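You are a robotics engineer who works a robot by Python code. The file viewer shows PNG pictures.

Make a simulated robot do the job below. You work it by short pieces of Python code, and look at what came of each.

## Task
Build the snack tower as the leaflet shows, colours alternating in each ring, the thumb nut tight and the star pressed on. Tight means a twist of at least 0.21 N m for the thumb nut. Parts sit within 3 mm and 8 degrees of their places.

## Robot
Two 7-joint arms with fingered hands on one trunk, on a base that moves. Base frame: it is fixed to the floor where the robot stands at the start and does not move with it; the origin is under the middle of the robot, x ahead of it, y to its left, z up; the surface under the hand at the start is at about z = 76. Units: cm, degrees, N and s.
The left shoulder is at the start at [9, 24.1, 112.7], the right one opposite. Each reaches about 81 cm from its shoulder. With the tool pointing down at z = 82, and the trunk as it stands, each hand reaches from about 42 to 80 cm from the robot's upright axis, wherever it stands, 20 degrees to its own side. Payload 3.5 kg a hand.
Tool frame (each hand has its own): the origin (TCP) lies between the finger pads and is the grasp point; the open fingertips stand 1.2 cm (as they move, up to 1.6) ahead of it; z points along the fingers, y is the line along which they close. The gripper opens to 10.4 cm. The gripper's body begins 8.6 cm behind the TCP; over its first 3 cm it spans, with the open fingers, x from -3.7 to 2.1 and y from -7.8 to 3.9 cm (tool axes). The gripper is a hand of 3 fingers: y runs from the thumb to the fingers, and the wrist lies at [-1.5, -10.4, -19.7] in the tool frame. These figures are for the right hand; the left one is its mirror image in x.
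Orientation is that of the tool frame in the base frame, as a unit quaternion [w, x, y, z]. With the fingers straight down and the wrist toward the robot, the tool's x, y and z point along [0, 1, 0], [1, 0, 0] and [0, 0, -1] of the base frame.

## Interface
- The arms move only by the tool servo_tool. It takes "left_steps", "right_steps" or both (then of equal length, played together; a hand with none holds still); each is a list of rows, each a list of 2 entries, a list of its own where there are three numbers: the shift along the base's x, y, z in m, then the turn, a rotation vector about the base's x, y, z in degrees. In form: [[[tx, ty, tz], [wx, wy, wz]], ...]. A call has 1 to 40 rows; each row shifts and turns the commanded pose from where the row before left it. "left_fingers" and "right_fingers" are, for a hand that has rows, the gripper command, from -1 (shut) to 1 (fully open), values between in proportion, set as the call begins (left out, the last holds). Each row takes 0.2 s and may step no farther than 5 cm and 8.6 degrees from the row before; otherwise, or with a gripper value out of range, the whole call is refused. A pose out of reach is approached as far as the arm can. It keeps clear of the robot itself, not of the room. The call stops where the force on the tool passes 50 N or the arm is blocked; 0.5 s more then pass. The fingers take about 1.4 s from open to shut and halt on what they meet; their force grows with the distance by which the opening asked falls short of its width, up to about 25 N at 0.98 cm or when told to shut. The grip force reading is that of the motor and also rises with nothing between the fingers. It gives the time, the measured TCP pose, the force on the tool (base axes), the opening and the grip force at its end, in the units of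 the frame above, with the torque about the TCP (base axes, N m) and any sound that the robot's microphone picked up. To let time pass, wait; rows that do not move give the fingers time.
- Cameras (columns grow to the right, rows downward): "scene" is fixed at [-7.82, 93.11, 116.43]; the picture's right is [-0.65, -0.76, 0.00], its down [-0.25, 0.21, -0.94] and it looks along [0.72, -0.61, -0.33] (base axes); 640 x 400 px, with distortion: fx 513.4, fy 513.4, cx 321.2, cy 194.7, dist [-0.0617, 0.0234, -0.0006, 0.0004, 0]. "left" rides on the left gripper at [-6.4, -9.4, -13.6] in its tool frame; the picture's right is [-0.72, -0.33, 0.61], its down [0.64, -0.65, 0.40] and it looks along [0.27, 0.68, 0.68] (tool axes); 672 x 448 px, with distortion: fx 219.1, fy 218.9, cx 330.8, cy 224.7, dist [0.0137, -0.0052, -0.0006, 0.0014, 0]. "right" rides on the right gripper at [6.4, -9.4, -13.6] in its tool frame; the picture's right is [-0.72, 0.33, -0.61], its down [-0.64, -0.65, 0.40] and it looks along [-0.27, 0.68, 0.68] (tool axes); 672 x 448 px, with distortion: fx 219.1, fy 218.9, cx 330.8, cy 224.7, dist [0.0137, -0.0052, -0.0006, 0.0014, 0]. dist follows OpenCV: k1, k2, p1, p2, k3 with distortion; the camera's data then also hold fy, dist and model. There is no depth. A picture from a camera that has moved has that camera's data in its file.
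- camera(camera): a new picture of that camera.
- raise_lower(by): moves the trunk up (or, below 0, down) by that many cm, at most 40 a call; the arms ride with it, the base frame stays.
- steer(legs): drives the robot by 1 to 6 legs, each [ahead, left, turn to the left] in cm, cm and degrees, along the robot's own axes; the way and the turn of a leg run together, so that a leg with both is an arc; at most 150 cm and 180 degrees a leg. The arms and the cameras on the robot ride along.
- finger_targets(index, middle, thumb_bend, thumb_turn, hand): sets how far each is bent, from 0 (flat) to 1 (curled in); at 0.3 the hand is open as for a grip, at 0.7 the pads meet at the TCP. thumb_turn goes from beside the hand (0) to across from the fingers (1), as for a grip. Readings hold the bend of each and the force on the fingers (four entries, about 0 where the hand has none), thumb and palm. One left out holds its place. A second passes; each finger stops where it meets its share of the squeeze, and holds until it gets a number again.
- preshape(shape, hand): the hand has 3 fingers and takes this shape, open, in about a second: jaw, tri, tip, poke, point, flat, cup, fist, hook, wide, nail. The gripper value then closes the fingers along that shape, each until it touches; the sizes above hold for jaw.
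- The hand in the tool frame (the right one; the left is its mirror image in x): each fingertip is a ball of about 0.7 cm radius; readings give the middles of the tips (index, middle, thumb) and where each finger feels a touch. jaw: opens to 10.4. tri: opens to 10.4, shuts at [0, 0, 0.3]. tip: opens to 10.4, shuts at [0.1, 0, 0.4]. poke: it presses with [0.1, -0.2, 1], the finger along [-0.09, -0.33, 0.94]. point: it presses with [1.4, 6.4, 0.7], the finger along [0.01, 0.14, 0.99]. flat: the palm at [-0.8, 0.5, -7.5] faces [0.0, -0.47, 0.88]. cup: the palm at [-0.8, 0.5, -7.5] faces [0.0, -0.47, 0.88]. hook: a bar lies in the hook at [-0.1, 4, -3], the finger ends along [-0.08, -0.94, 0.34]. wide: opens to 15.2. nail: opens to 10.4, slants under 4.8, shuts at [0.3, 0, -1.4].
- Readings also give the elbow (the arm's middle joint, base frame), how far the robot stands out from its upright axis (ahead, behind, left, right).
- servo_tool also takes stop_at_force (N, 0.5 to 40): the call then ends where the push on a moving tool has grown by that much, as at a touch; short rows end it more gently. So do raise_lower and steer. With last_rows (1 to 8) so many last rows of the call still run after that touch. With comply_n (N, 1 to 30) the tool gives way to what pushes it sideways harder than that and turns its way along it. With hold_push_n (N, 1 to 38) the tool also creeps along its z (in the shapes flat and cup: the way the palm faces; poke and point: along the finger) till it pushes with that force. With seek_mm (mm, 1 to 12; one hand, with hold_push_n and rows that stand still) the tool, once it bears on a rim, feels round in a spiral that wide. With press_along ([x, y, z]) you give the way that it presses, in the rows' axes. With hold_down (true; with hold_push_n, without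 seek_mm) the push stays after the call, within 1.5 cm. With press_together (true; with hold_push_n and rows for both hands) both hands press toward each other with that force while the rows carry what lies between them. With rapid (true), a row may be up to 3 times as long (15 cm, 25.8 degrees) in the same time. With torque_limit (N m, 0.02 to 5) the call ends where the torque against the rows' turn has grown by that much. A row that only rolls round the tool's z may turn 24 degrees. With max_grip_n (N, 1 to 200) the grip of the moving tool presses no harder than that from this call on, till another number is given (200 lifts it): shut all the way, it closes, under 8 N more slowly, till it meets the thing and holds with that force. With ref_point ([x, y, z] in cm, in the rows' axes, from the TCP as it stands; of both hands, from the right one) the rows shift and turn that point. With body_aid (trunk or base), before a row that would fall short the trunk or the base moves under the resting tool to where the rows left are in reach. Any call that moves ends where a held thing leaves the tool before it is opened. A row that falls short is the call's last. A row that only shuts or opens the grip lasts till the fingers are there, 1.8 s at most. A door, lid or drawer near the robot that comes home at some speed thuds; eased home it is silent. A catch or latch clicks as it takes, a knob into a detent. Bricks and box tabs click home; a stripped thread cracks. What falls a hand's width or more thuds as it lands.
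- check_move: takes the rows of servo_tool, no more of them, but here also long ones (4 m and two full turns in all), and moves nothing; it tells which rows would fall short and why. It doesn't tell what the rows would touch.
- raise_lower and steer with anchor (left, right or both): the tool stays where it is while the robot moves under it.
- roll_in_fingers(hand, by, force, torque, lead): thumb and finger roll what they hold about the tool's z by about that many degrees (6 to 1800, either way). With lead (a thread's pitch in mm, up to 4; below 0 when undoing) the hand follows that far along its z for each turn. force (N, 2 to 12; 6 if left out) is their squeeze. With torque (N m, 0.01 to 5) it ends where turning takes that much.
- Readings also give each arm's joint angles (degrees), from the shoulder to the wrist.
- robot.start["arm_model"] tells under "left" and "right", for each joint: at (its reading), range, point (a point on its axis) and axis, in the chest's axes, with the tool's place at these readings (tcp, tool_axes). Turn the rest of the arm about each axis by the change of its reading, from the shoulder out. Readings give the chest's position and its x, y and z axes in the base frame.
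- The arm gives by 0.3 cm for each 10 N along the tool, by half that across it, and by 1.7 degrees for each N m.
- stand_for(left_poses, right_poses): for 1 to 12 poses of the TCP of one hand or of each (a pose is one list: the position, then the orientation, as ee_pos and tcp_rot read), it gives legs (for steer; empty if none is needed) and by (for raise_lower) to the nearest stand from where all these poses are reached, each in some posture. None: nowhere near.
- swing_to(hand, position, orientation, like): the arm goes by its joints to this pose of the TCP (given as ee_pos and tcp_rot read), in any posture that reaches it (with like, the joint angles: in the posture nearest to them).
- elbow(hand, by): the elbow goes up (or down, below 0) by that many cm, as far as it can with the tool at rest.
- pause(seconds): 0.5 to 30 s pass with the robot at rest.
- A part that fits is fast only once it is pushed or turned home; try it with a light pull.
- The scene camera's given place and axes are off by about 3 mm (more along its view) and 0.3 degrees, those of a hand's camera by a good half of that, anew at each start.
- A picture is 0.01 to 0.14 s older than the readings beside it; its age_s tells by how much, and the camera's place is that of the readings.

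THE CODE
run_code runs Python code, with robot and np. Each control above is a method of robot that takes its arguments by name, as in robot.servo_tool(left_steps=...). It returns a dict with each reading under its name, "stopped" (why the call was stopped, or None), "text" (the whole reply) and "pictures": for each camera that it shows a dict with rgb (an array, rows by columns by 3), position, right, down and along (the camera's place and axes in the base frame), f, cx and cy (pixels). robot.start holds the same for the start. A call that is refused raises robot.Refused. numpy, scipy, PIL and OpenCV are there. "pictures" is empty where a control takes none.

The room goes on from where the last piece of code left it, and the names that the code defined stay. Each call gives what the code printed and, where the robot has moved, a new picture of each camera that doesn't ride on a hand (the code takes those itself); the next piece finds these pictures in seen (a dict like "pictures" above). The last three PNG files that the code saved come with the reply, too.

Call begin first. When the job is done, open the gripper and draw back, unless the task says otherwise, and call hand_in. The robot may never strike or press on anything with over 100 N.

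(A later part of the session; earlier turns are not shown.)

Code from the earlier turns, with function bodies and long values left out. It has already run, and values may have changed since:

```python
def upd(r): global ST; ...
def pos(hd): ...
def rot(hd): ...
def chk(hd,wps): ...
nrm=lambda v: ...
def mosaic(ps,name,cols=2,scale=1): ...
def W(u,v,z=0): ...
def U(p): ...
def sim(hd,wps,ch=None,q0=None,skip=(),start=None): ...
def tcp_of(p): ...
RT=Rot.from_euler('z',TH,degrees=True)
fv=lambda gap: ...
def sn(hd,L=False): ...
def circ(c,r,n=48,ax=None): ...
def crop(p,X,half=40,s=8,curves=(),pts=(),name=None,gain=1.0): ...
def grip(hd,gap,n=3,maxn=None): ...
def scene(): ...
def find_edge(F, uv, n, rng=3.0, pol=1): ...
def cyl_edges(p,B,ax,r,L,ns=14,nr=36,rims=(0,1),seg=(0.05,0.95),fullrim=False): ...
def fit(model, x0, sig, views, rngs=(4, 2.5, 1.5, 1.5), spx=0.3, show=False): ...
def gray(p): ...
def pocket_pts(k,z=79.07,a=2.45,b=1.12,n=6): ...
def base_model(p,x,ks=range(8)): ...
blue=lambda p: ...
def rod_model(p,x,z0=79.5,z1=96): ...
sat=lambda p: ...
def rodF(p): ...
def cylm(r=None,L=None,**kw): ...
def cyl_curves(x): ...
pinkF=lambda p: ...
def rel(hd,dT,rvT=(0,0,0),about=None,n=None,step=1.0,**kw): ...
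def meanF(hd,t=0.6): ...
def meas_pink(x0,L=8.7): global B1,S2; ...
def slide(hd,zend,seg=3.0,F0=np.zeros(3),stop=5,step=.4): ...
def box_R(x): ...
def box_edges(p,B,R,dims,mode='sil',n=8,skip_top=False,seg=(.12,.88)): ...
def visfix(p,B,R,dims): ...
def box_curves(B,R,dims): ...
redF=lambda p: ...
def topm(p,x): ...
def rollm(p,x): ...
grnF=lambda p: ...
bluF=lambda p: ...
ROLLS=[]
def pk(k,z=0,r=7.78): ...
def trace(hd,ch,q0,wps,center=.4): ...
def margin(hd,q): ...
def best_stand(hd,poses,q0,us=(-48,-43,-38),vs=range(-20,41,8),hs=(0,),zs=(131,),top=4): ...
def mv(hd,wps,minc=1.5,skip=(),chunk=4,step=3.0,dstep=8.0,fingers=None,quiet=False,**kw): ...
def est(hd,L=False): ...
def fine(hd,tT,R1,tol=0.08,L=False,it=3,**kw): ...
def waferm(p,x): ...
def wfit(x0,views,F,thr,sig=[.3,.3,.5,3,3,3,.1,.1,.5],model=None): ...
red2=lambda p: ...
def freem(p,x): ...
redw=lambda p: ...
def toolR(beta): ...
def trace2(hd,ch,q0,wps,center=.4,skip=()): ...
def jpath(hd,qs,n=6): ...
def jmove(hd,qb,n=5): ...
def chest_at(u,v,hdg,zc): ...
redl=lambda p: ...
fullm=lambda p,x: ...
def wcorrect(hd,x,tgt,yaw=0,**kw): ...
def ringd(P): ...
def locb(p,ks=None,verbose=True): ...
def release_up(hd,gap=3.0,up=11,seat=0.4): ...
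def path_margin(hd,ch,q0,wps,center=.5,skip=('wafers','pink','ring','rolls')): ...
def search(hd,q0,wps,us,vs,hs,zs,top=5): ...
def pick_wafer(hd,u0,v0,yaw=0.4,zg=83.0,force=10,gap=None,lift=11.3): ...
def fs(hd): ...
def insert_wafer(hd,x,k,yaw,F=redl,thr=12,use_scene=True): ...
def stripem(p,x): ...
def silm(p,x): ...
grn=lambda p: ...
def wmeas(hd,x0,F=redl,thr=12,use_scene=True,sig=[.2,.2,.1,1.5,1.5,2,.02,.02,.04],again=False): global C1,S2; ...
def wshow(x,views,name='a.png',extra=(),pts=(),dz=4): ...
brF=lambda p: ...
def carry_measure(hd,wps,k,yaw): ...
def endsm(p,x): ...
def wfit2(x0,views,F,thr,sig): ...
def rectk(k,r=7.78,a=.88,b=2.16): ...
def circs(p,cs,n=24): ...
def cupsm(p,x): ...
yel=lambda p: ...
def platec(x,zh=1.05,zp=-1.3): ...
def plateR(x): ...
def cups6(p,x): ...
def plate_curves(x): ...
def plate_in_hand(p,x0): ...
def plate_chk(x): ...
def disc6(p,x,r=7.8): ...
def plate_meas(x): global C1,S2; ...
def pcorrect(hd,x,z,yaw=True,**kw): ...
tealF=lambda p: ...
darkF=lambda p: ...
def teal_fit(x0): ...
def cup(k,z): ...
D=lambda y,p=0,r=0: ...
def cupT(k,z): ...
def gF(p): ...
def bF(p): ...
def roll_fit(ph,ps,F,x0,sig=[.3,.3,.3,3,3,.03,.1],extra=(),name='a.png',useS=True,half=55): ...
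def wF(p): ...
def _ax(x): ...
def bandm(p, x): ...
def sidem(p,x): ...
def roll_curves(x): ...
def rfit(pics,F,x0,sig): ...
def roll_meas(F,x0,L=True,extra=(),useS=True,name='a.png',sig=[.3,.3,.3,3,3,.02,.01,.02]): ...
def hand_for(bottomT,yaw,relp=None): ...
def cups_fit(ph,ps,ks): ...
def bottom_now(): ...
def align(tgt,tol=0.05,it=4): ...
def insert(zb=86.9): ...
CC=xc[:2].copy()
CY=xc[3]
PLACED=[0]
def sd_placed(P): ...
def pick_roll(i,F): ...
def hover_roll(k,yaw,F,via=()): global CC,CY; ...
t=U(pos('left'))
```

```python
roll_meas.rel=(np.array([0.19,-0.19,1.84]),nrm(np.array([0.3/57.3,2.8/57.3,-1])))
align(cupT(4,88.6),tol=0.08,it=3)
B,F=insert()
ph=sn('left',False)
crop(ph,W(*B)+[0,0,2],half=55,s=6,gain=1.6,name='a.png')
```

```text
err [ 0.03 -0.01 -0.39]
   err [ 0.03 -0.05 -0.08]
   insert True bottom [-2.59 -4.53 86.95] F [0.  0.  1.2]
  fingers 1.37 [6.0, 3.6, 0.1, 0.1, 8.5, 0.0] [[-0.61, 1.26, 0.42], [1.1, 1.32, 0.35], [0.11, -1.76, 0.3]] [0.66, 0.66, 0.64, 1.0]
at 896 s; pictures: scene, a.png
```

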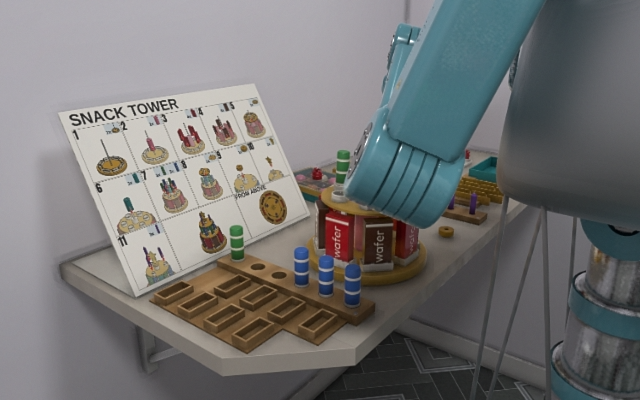

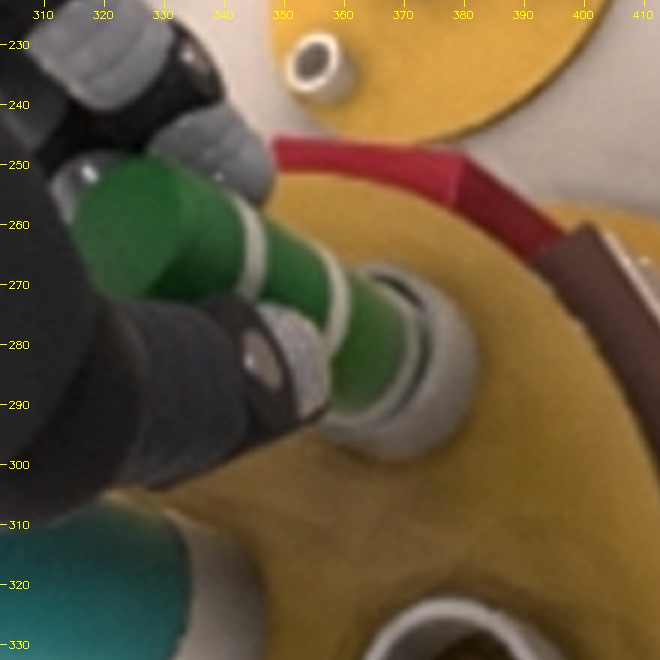

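```python
def let_go(k,up=6):
    grip('left',3.5,n=4); fs('left')
    if max(ST['left_finger forces'])>1: print('still touching'); return False
    rr=rel('left',[0,0,3.6],step=.6,stop_at_force=3)
    if rr['stopped']: print(rr['stopped']); return False
    rel('left',[0,0,up-3.6],step=1.2); PLACED.append(k); return True
if let_go(4):
    ok=mv('left',[(W(-8,-3,98.5),D(-70)),(W(-9,4,98.5),D(-85)),(W(-4,13,98.5),D(-90))],minc=0.8,skip=('rolls',))
    if ok:
        ph=sn('left',True); ps=scene(); xc=cups_fit(ph,ps,[1,2,3,5])
        crop(ps,W(0,0,89),half=55,s=6,name='b.png')
        res=pick_roll(5,gF)
```

```text
fingers 3.37 [0.0, 0.0, 0.1, 0.1, 0.0, 0.1] [[-0.58, 2.45, 0.39], [1.14, 2.43, 0.35], [0.06, -2.63, 0.28]] [0.56, 0.57, 0.57, 1.0]
left T [-4.14 12.8  98.41] yaw -89.9 z [ 0.01  0.01 -1.  ] F [0.2, 0.1, 0.9] gap 3.37 gf 0.0 J [ 20.  54. -29. 126.  77. -72. -34.] elb [-20.  45. 113.] stop: None
   worst (4.4, 'rod', 'f1')
loc n 222 med 0.35 corr [-0.05 -0.02  0.03  0.04 -0.01  0.02]
cups [ 0.03  0.09 88.28  1.77] ([49, 48], 0.21)
loc n 37 med 0.52 corr [-0.03 -0.04  0.02  0.01 -0.02 -0.02]
at [14.65 16.44 81.74] tgt [14.64 16.39 81.75]
  fingers 1.45 [4.1, 1.3, 0.1, 0.0, 5.3, 0.0] [[-0.57, 1.29, 0.41], [1.09, 1.35, 0.41], [0.07, -1.71, 0.26]] [0.66, 0.66, 0.63, 1.0]
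dF [-0.2 -0.2 -0. ]
  fingers 1.45 [4.1, 1.3, 0.0, 0.0, 5.5, 0.1] [[-0.57, 1.29, 0.41], [1.09, 1.35, 0.41], [0.07, -1.71, 0.26]] [0.66, 0.66, 0.63, 1.0]
loc n 44 med 0.66 corr [-0.15 -0.03  0.05 -0.01 -0.03  0.04]
roll [14.87 16.56 85.39 -0.32 -0.65] ([29, 9, 37, 22], 0.12) sd [0.01 0.02 0.02 0.22 0.33] bottom [14.89 16.6  81.99] tcp [14.69 16.38 87.31] tool [ 0.18 -0.18  1.92] [-0.2  0.6]
at 922 s; pictures: scene, b.png, a.png
```

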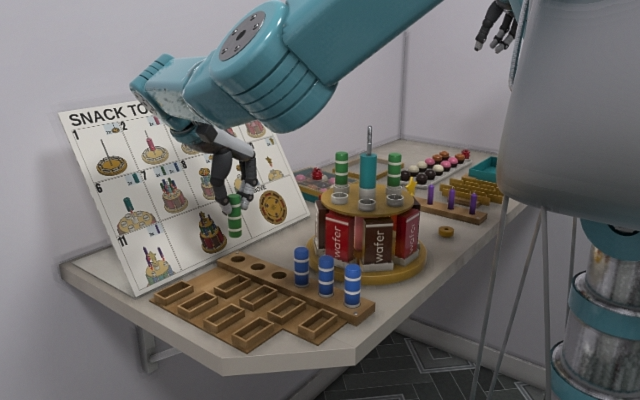

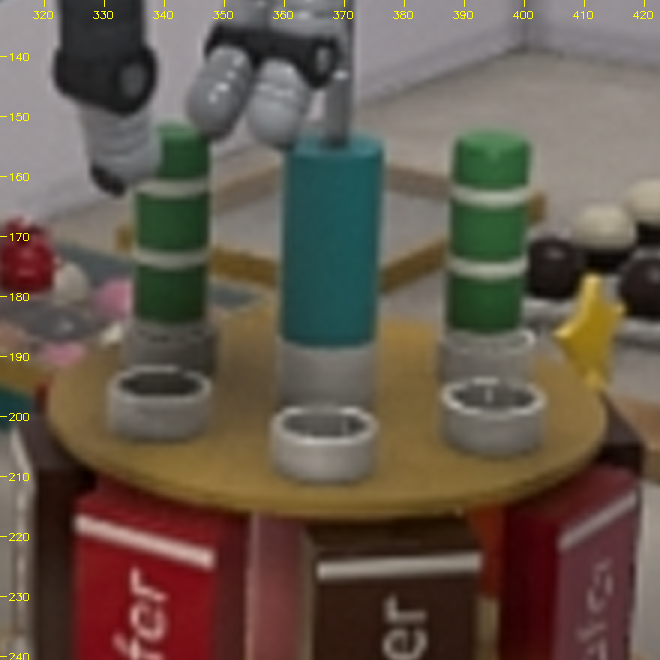

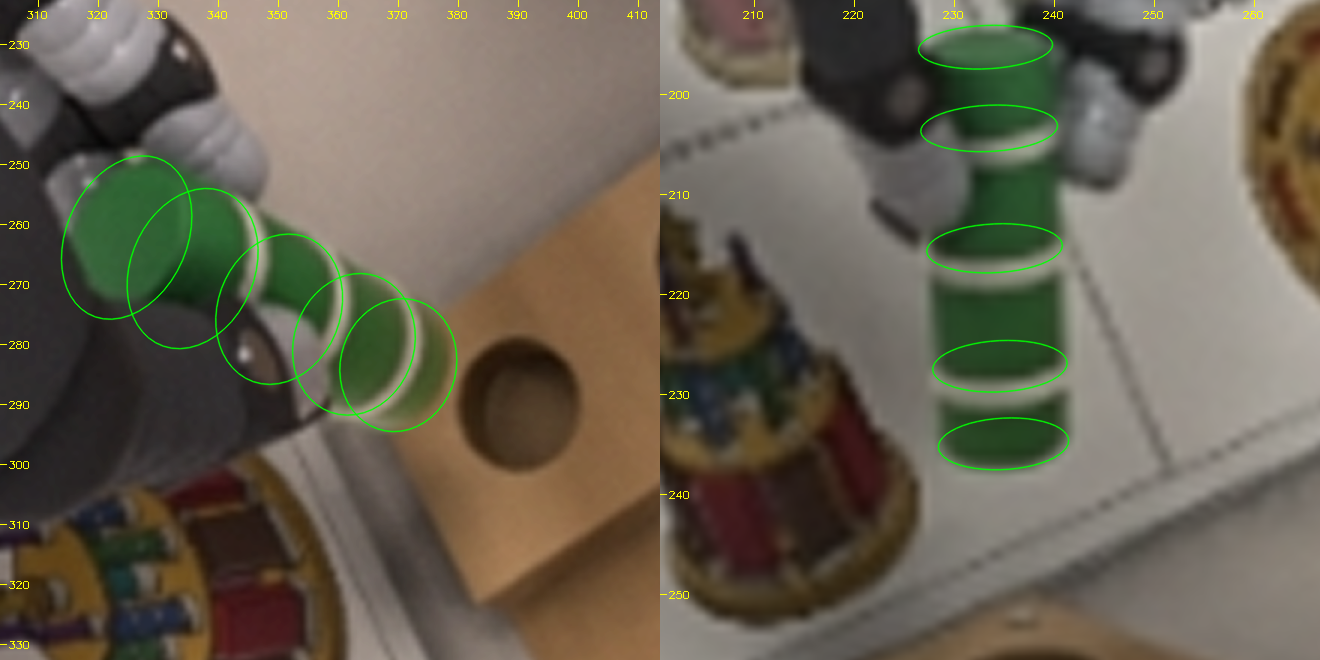

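```python
CC=np.array([0.03,0.05]); CY=1.6
grip('left',None,n=3,maxn=8); fs('left')
res=hover_roll(2,-140,gF,via=[(2,12,0,-120)])
```

```text
fingers 1.45 [4.2, 1.3, 0.0, 0.0, 5.4, 0.0] [[-0.57, 1.29, 0.41], [1.09, 1.35, 0.41], [0.07, -1.71, 0.26]] [0.66, 0.66, 0.63, 1.0]
((3.1, 'rod', 'f1'), np.float64(0.0), array([ 42.,  28., -47.,  98.,  85., -98., -76.]))
left T [-2.8   4.39 96.24] yaw -140.3 z [-0.01 -0.   -1.  ] F [-0.1, 0.1, -1.0] gap 1.3 gf 5.7 J [ 43.  28. -46.  98.  85. -99. -76.] elb [-11.  32. 110.] stop: None
   worst (2.7, 'rod', 'f1')
  fingers 1.3 [4.1, 1.4, 0.0, 0.0, 5.4, 0.1] [[-0.55, 1.2, 0.41], [1.09, 1.35, 0.41], [-0.03, -1.66, 0.3]] [0.66, 0.65, 0.64, 1.0]
loc n 16 med 0.25 corr [-0.06 -0.04 -0.    0.03 -0.08  0.03]
roll [-2.71  4.52 92.3   0.19 -1.98] ([29, 12, 39, 30], 0.19) sd [0.01 0.02 0.01 0.22 0.29] bottom [-2.72  4.64 88.9 ] tcp [-2.91  4.58 94.31] tool [ 0.18 -0.13  2.01] [1.5 1.8]
cups [ 0.02  0.04 88.26  1.85] ([42, 53], 0.2)
cup [-2.72  4.52 88.2 ]
at 931 s; pictures: scene, a.png
```

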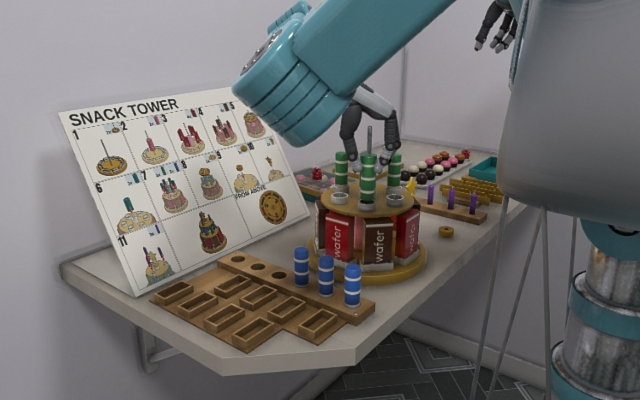

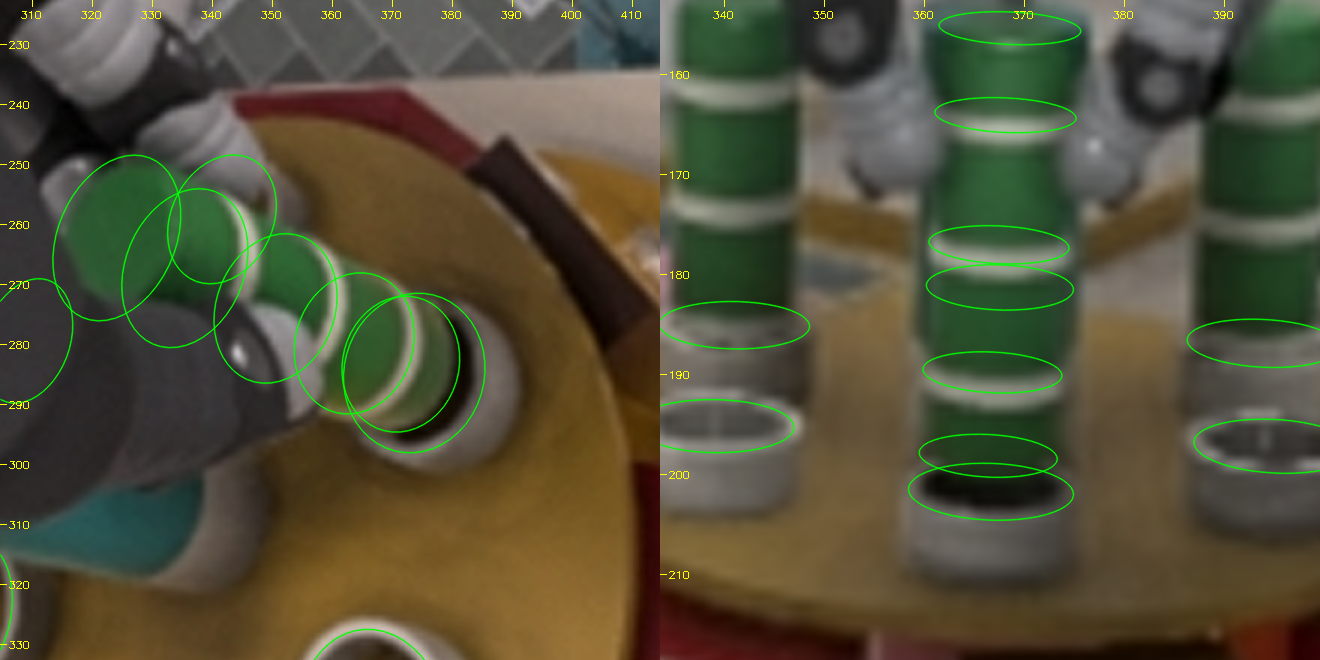

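```python
roll_meas.rel=(np.array([0.18,-0.16,1.95]),nrm(np.array([0.4/57.3,1.0/57.3,-1])))
align(cupT(2,88.6),tol=0.08,it=3)
B,F=insert()
if B[2]<87.15 and let_go(2):
    ok=mv('left',[(W(-3,13,98.5),D(-90))],minc=0.8,skip=('rolls',))
    ph=sn('left',True); ps=scene(); xc=cups_fit(ph,ps,[1,3,5])
    mosaic([crop(ph,W(0,0,89),half=66,s=5,gain=1.3),crop(ps,W(0,0,89),half=55,s=6)],'a.png')
```

```text
err [-0.06 -0.12 -0.3 ]
   err [ 0.13  0.09 -0.03]
   err [0.01 0.04 0.14]
   insert True bottom [-2.79  4.32 87.06] F [0.2 0.9 1.3]
  fingers 1.42 [6.0, 2.7, 0.1, 0.0, 8.1, 0.1] [[-0.58, 1.11, 0.35], [1.06, 1.34, 0.29], [-0.03, -1.66, 0.3]] [0.66, 0.66, 0.63, 1.0]
  fingers 3.39 [0.0, 0.0, 0.1, 0.1, 0.0, 0.0] [[-0.61, 2.48, 0.4], [1.06, 2.38, 0.34], [-0.02, -2.6, 0.27]] [0.56, 0.57, 0.57, 1.0]
left T [-2.99 12.89 98.62] yaw -89.9 z [-0.   -0.01 -1.  ] F [-0.4, -0.1, 0.8] gap 3.39 gf 0.0 J [ 20.  51. -26. 124.  78. -76. -36.] elb [-19.  44. 112.] stop: None
   worst (3.8, 'rod', 'f1')
loc n 219 med 0.35 corr [-0.05  0.02 -0.   -0.03  0.    0.05]
cups [ 0.08 -0.04 88.25  2.88] ([36, 33], 0.15)
at 948 s; pictures: scene, a.png
```

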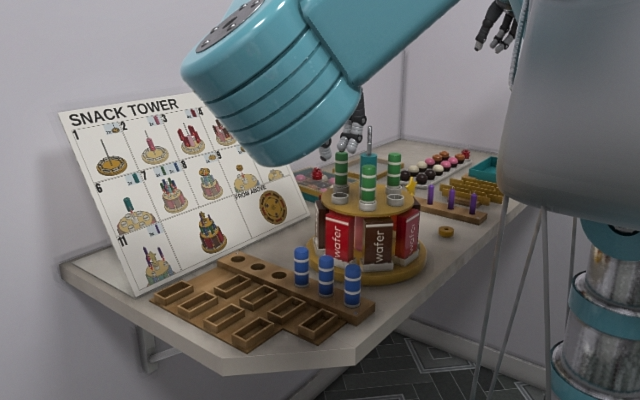

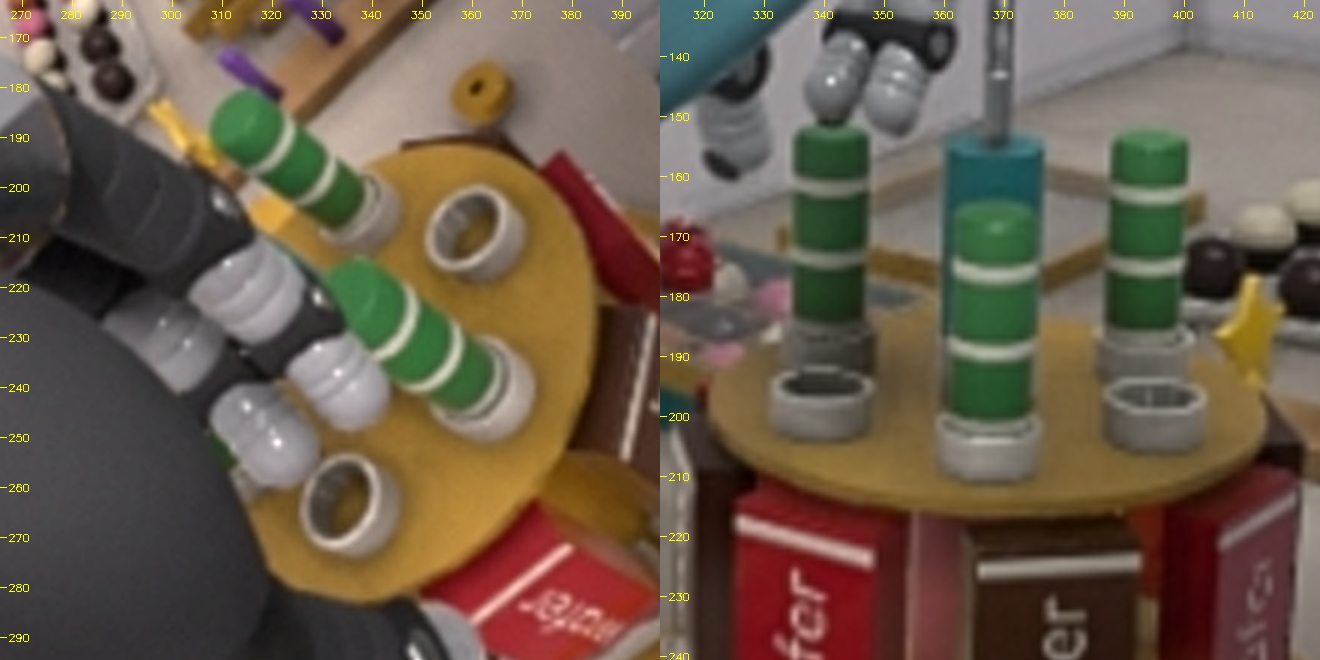

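```python
CC=np.array([0.07,-0.03]); CY=2.8
def pick_roll(i,F,zg=82.15):
    r=ROLLS[i]; t=U(pos('left'))
    tgt=np.array([r[0]-0.10,r[1]-0.02,zg])
    wps=[]
    if t[1]<11: wps.append((W(t[0]+(tgt[0]-t[0])*0.3,13,max(t[2],99)),D(-90)))
    wps+=[(W(tgt[0],tgt[1],93),D(-90)),(W(tgt[0],tgt[1],85.5),D(-90))]
    if not mv('left',wps,minc=0.8,fingers=fv(4.0),skip=('rolls',),quiet=True): return None
    sn('left',True)
    fine('left',np.r_[tgt[:2],85.0],D(-90),tol=0.12)
    rr=rel('left',[0,0,zg-85],step=.5,stop_at_force=3)
    if rr['stopped']: print(rr['stopped']); return None
    fine('left',tgt,D(-90),tol=0.1)
    print('at',np.round(est('left')[0],2),'tgt',np.round(tgt,2))
    F0=meanF('left',0.5)
    grip('left',None,n=7,maxn=9); fs('left'); dF=meanF('left',0.5)-F0; print('dF',np.round(dF,1))
    if np.hypot(*dF[:2])>3 or ST['left_finger_gap']<0.8: return None
    rr=rel('left',[0,0,2.5],step=.3,stop_at_force=5)
    if rr['stopped']: print(rr['stopped']); return None
    rel('left',[0,0,3],step=.8); fs('left')
    t=U(pos('left'))
    return roll_meas(F,[t[0]+.15,t[1]+.1,t[2]-(zg-79.92),0,0])
res=pick_roll(2,bF)
t=U(pos('left'))
for k,yaw,via in [(5,-150,[(8,12,0,-110),(10,3,0,-130),(8,-5,0,-150)]),(5,-145,[(8,12,0,-110),(10,3,0,-130),(8,-5,0,-145)])]:
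    pt,Rt=hand_for(cupT(k,90.8),yaw); z=U(pt)[2]
    wps=[(W(t[0],t[1],z),rot('left'))]+[(W(u,v,z+dz),D(y)) for u,v,dz,y in via]+[(pt,Rt),(pt-[0,0,4],Rt),(pt+[0,0,3],Rt)]
    print(k,yaw,sim('left',wps,skip=('rolls',)),chk('left',wps).split('\n')[0])
```

```text
loc n 39 med 0.67 corr [-0.05 -0.04  0.02  0.03 -0.02  0.04]
at [ 0.85 16.33 82.13] tgt [ 0.86 16.41 82.15]
  fingers 1.3 [5.6, 1.7, 0.1, 0.0, 7.8, 0.0] [[-0.59, 1.3, 0.49], [1.09, 1.28, 0.33], [0.0, -1.78, 0.26]] [0.65, 0.65, 0.64, 1.0]
dF [ 0.1 -0.2  0.1]
  fingers 1.16 [7.3, 1.7, 0.0, 0.0, 8.9, 0.0] [[-0.54, 1.22, 0.42], [1.09, 1.28, 0.33], [0.07, -1.68, 0.32]] [0.66, 0.66, 0.64, 1.0]
loc n 50 med 0.46 corr [-0.05  0.01 -0.03 -0.01 -0.04  0.02]
roll [ 0.96 16.57 85.46  0.79  0.13] ([31, 16, 36, 26], 0.16) sd [0.01 0.02 0.02 0.22 0.31] bottom [ 0.92 16.56 82.06] tcp [ 0.84 16.38 87.68] tool [ 0.13 -0.19  2.22] [ 0.8 -0.1]
5 -150 ((0.6, 'r2', 'f1'), np.float64(0.01), array([  58.,    9.,  -51.,   70.,   83., -104.,  -87.])) every row is in reach
5 -145 ((0.7, 'r2', 'f1'), np.float64(0.01), array([  57.,   10.,  -50.,   73.,   83., -101.,  -83.])) every row is in reach
at 964 s; pictures: scene, a.png
```

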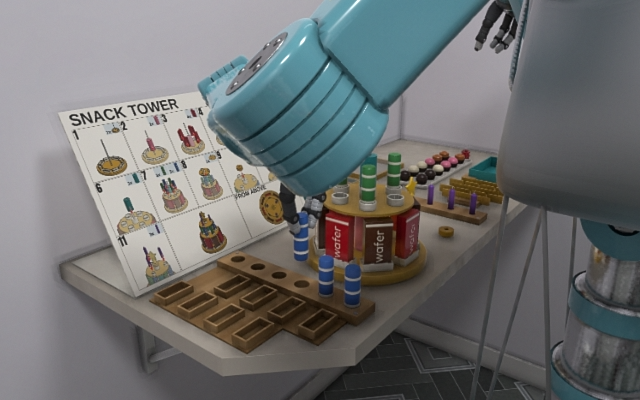

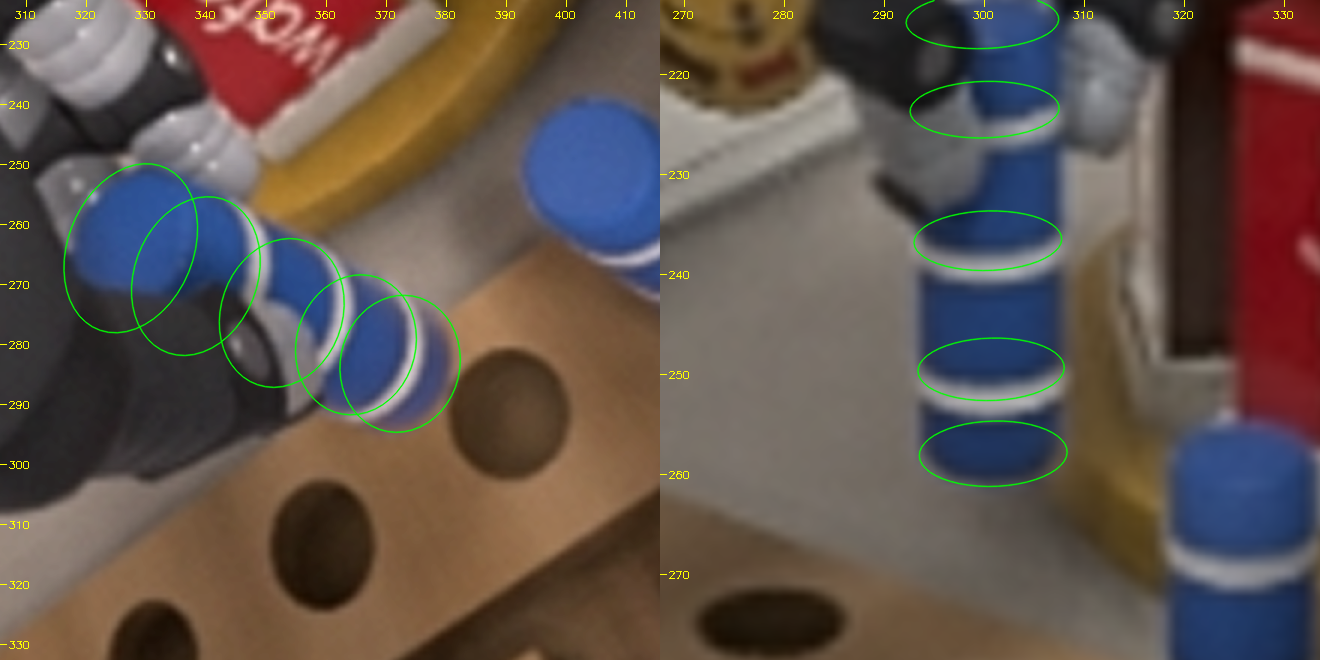

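```python
rel0=roll_meas.rel
res=hover_roll(5,-146,bF,via=[(8,12,0,-110),(10,3,0,-130),(8,-5,0,-146)])
```

```text
((3.6, 'rod', 'th1'), np.float64(0.01), array([ 55.,   9., -52.,  70.,  81., -99., -87.]))
left T [ 2.52 -4.61 96.39] yaw -145.9 z [ 0.01 -0.01 -1.  ] F [-0.2, 0.1, -0.6] gap 1.26 gf 9.6 J [ 59.  11. -58.  69.  87. -95. -86.] elb [ -6.  22. 115.] stop: None
   worst (3.7, 'rod', 'th1')
  fingers 1.26 [8.0, 2.2, 0.0, 0.0, 8.9, 0.1] [[-0.54, 1.22, 0.42], [0.98, 1.33, 0.38], [-0.15, -1.7, 0.27]] [0.66, 0.66, 0.64, 1.0]
loc n 2 med 0.00 corr [0. 0. 0. 0. 0. 0.]
roll [ 2.9  -4.43 92.39 -1.79 -1.28] ([22, 17, 10, 9], 0.23) sd [0.01 0.02 0.03 0.27 0.34] bottom [ 3.01 -4.35 89.  ] tcp [ 2.64 -4.36 94.55] tool [ 0.17 -0.17  2.16] [1.  2.1]
cups [ 0.12  0.   88.25  2.87] ([39, 34], 0.32)
cup [ 2.91 -4.44 88.2 ]
at 975 s; pictures: scene, a.png
```

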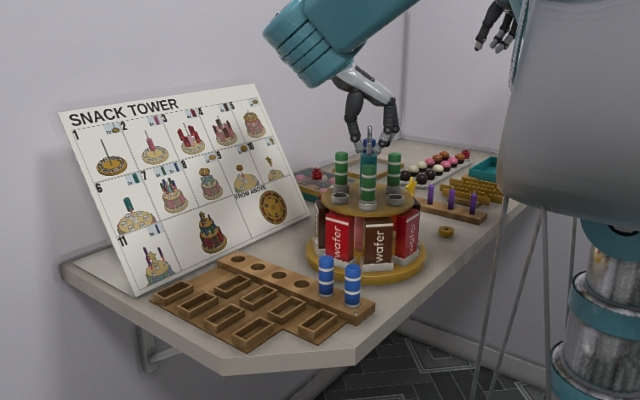

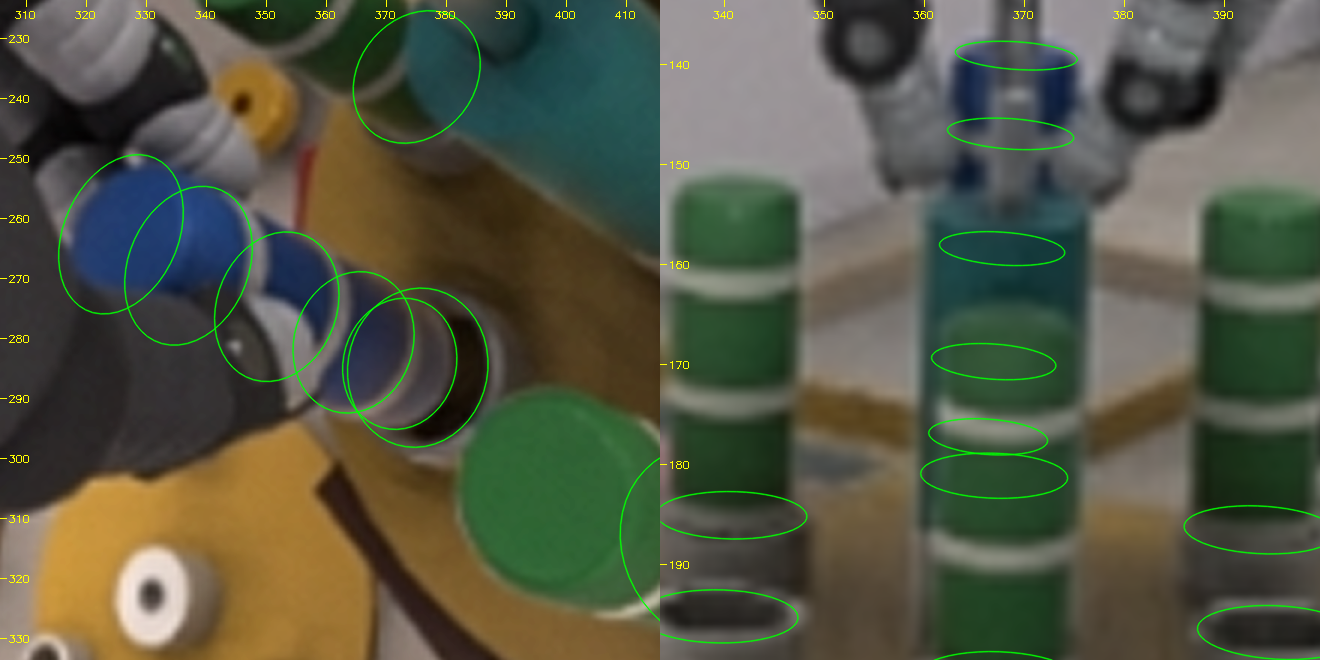

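```python
def rel_meas(k,F,rel0,ph=None,name='a.png'):
    ph=ph or sn('left',False); tp,tR=tcp_of(ph)[:2]
    C0=U(tp+tR.apply(rel0[0])); a0=RT.inv().apply(tR.apply(rel0[1]))*57.3
    x=rfit([ph],F,[*C0,a0[0],a0[1],1.06,2.06,1.09],[.15,.15,.02,.8,.8,.02,.01,.02]); i1=fit.info
    C,ax=_ax(x); B=U(C-3.4*ax); roll_meas.rel=(tR.inv().apply(C-tp),tR.inv().apply(ax))
    m=lambda p,y: circs(p,[(W(y[0],y[1],y[2]),1.3)],40)
    y=fit(m,cupT(k,88.24),[.2,.2,.01],[(ph,blue(ph),5,2)],rngs=(2,1.5,1.5))
    print('roll bottom',np.round(B,2),'tilt',np.round(x[3:5],1),i1,'tool',np.round(roll_meas.rel[0],2),'| cup',np.round(y,2),fit.info,np.round(fit.sd,2),'model',np.round(cupT(k,88.24),2))
    mosaic([crop(ph,C-ax*2.5,half=41,s=8,curves=roll_curves(x)[:3]+[circ(W(*y),1.3)],gain=1.9),crop(ph,C-ax*2.5,half=41,s=8,gain=1.9)],name)
    return B,y
B,y=rel_meas(5,bF,rel0,roll_meas.p[0])
```

```text
roll bottom [ 2.98 -4.43 88.94] tilt [-0.8  0.2] ([25, 17], 0.17) tool [ 0.17 -0.2   2.22] | cup [ 2.96 -4.3  88.24] ([24], 0.11) [0.01 0.01 0.01] model [ 2.91 -4.44 88.24]
at 975 s; pictures: a.png
```

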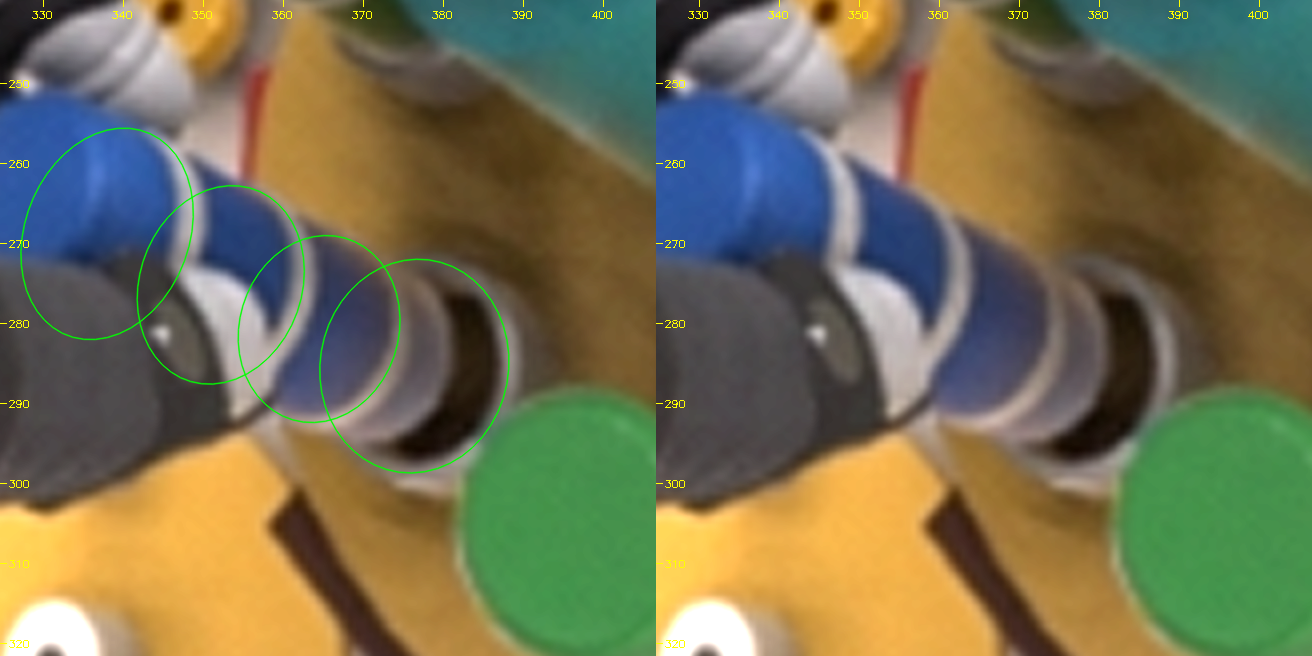

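```python
align([2.93,-4.35,88.6],tol=0.08,it=3)
B,F=insert()
ph=sn('left',False); ps=scene()
mosaic([crop(ph,W(*B)+[0,0,3],half=55,s=6,gain=1.6),crop(ps,W(*B)+[0,0,5],half=33,s=10)],'a.png')
```

```text
err [-0.05  0.08 -0.34]
   err [-0.   -0.01 -0.05]
   insert True bottom [ 2.8  -4.36 86.96] F [ 0.2 -0.3  1.1]
  fingers 1.18 [7.7, 2.5, 0.1, 0.1, 9.1, 0.1] [[-0.54, 1.22, 0.42], [0.98, 1.33, 0.38], [0.02, -1.73, 0.31]] [0.66, 0.65, 0.64, 1.0]
at 983 s; pictures: scene, a.png
```

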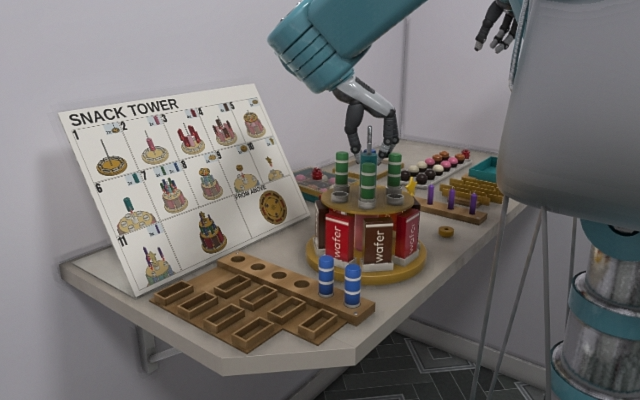

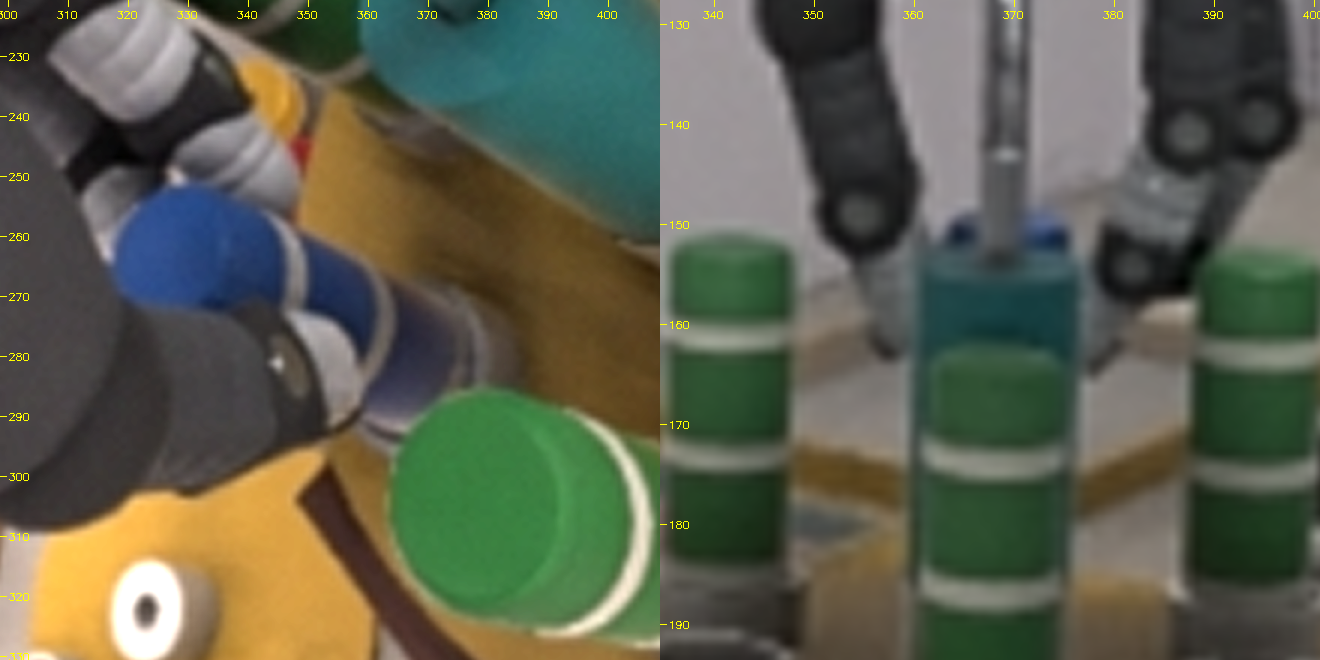

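```python
def let_go(k,up=6,gap=2.9):
    grip('left',gap,n=4); fs('left')
    if max(ST['left_finger forces'])>1: print('still touching'); return False
    rr=rel('left',[0,0,3.6],step=.6,stop_at_force=3)
    if rr['stopped']: print(rr['stopped']); return False
    rel('left',[0,0,up-3.6],step=1.2); PLACED.append(k); return True
if let_go(5):
    ok=mv('left',[(W(8,-4,99),D(-140)),(W(9,4,99),D(-120)),(W(2,13,99),D(-90))],minc=0.8,skip=('rolls',))
    ph=sn('left',True); ps=scene(); xc=cups_fit(ph,ps,[1,3])
    for k in PLACED:
        x=rfit([ph,ps] if k!=5 else [ph],gF if k%2==0 else bF,[*cupT(k,90.5),0,0,1.06,2.06,1.09],[.3,.3,.3 if k!=5 else .05,3,3,.02,.01,.02]); print(k,np.round(x[:5],2),fit.info,np.round(cupT(k,0)[:2],2))
    mosaic([crop(ph,W(0,0,89),half=66,s=5,gain=1.3),crop(ps,W(0,0,89),half=55,s=6)],'a.png')
```

```text
fingers 2.62 [0.0, 0.0, 0.0, 0.0, 0.0, 0.0] [[-0.56, 2.18, 0.43], [1.02, 2.18, 0.4], [0.01, -2.28, 0.39]] [0.58, 0.58, 0.6, 1.0]
left T [ 2.16 12.85 99.2 ] yaw -90.0 z [-0.  0. -1.] F [-0.2, 0.4, -0.8] gap 2.64 gf 0.0 J [ 37.  54. -41. 113.  85. -70. -40.] elb [-15.  44. 116.] stop: None
   worst (4.9, 'rod', 'f1')
loc n 235 med 0.32 corr [-0.06 -0.01  0.05  0.01 -0.01  0.02]
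cups [ 0.02  0.07 88.27  2.02] ([32, 32], 0.17)
0 [ 5.21  0.27 90.6   0.06 -0.1 ] ([20, 13, 35, 26], 0.13) [5.31 0.23]
4 [-2.41 -4.43 90.63  0.56  0.1 ] ([31, 26, 37, 26], 0.13) [-2.33 -4.7 ]
2 [-2.7   4.47 90.62  0.3   0.  ] ([38, 22, 39, 23], 0.12) [-2.77  4.38]
5 [ 2.81 -4.45 90.5  -1.7  -0.98] ([22, 21], 0.12) [ 2.91 -4.44]
at 992 s; pictures: scene, a.png
```

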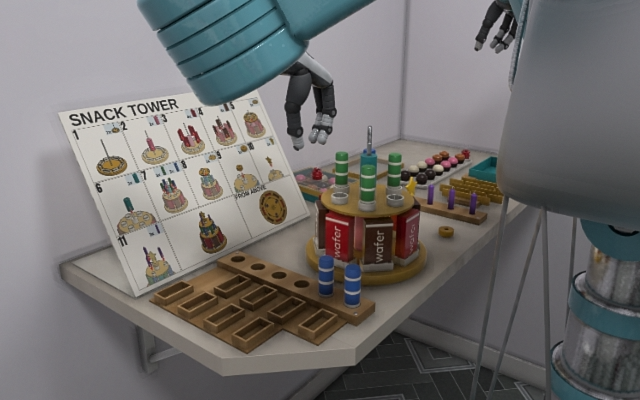

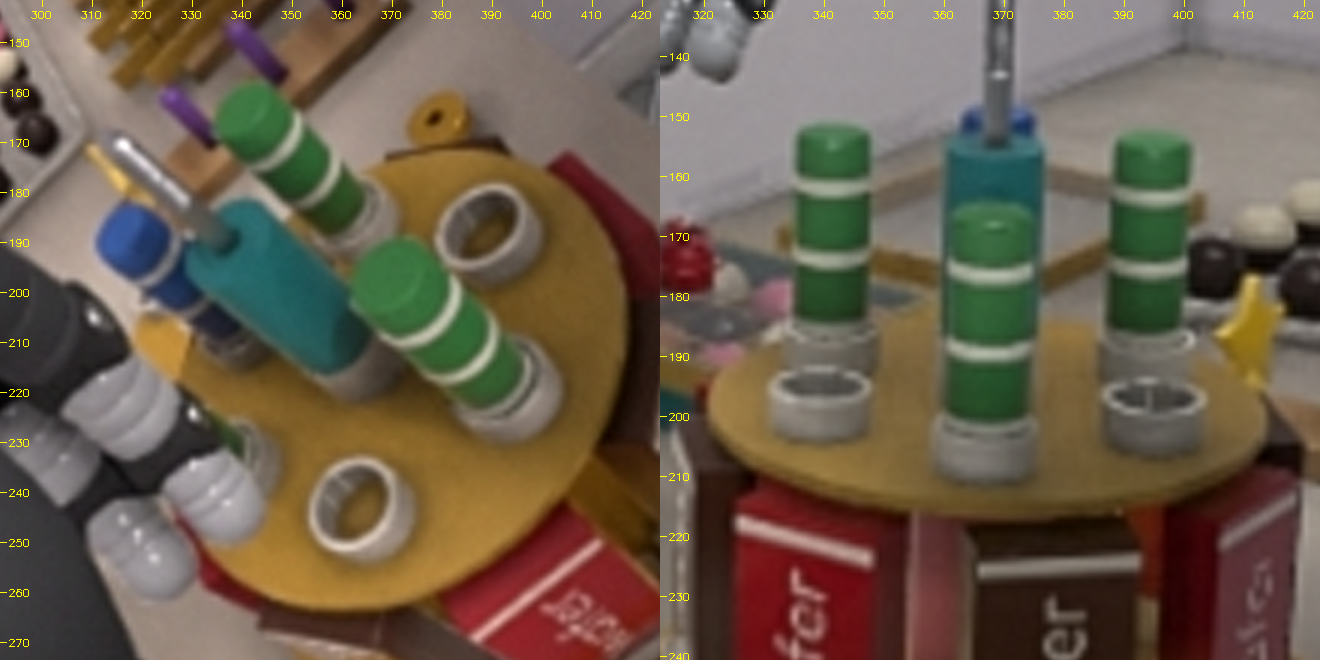

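```python
CC=np.array([0.02,0.07]); CY=2.0
res=pick_roll(1,bF)
if res:
    rel0=roll_meas.rel
    res=hover_roll(1,-29,bF,via=[(2,13,0,-55),(4.5,9,0,-29)])
    if res: B,y=rel_meas(1,bF,rel0,roll_meas.p[0],name='b.png')
```

```text
loc n 34 med 0.71 corr [-0.05 -0.02 -0.01 -0.01 -0.01  0.07]
at [-3.65 16.39 82.05] tgt [-3.75 16.42 82.15]
  fingers 1.52 [3.8, 1.8, 0.0, 0.0, 5.8, 0.0] [[-0.58, 1.37, 0.45], [1.08, 1.35, 0.29], [0.06, -1.7, 0.35]] [0.64, 0.66, 0.64, 1.0]
dF [-0.3  0.2 -0. ]
  fingers 1.49 [3.9, 1.3, 0.1, 0.0, 5.3, 0.0] [[-0.58, 1.48, 0.42], [1.04, 1.3, 0.3], [0.04, -1.76, 0.31]] [0.64, 0.65, 0.64, 1.0]
loc n 48 med 0.50 corr [-0.02 -0.05  0.05  0.05  0.03  0.04]
roll [-3.73 16.28 85.48  0.21 -0.17] ([31, 17, 35, 26], 0.15) sd [0.01 0.02 0.02 0.22 0.33] bottom [-3.74 16.29 82.08] tcp [-3.77 16.19 87.69] tool [ 0.03 -0.08  2.22] [ 0.6 -0.1]
((3.8, 'rod', 'f1'), np.float64(0.0), array([ 27.,  32., -45., 125.,  20., -85.,  37.]))
left T [ 2.46  4.76 96.25] yaw -29.0 z [ 0.  0. -1.] F [-1.1, 0.8, -0.4] gap 1.7 gf 6.4 J [ 26.  32. -44. 126.  19. -84.  37.] elb [-17.  35. 107.] stop: None
   worst (3.8, 'rod', 'f1')
  fingers 1.7 [4.4, 2.0, 0.0, 0.0, 5.7, 0.0] [[-0.58, 1.48, 0.42], [1.04, 1.3, 0.3], [0.0, -1.6, 0.16]] [0.64, 0.65, 0.62, 1.0]
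loc n 188 med 0.36 corr [-0.04 -0.04 -0.03 -0.07  0.   -0.  ]
roll [ 2.6   4.67 92.36  2.35 -1.49] ([26, 21, 2, 0], 0.26) sd [0.12 0.01 0.18 0.64 0.24] bottom [ 2.46  4.76 88.96] tcp [ 2.55  4.53 94.67] tool [ 0.13 -0.02  2.31] [0.  2.8]
cups [ 0.02  0.05 88.25  1.77] ([25, 16], 0.15)
cup [ 2.48  4.71 88.2 ]
roll bottom [ 2.46  4.73 89.06] tilt [ 1.2 -1. ] ([27, 18], 0.25) tool [ 0.11 -0.08  2.21] | cup [ 2.46  4.65 88.24] ([28], 0.19) [0.01 0.01 0.01] model [ 2.48  4.71 88.24]
at 1020 s; pictures: scene, a.png, b.png
```

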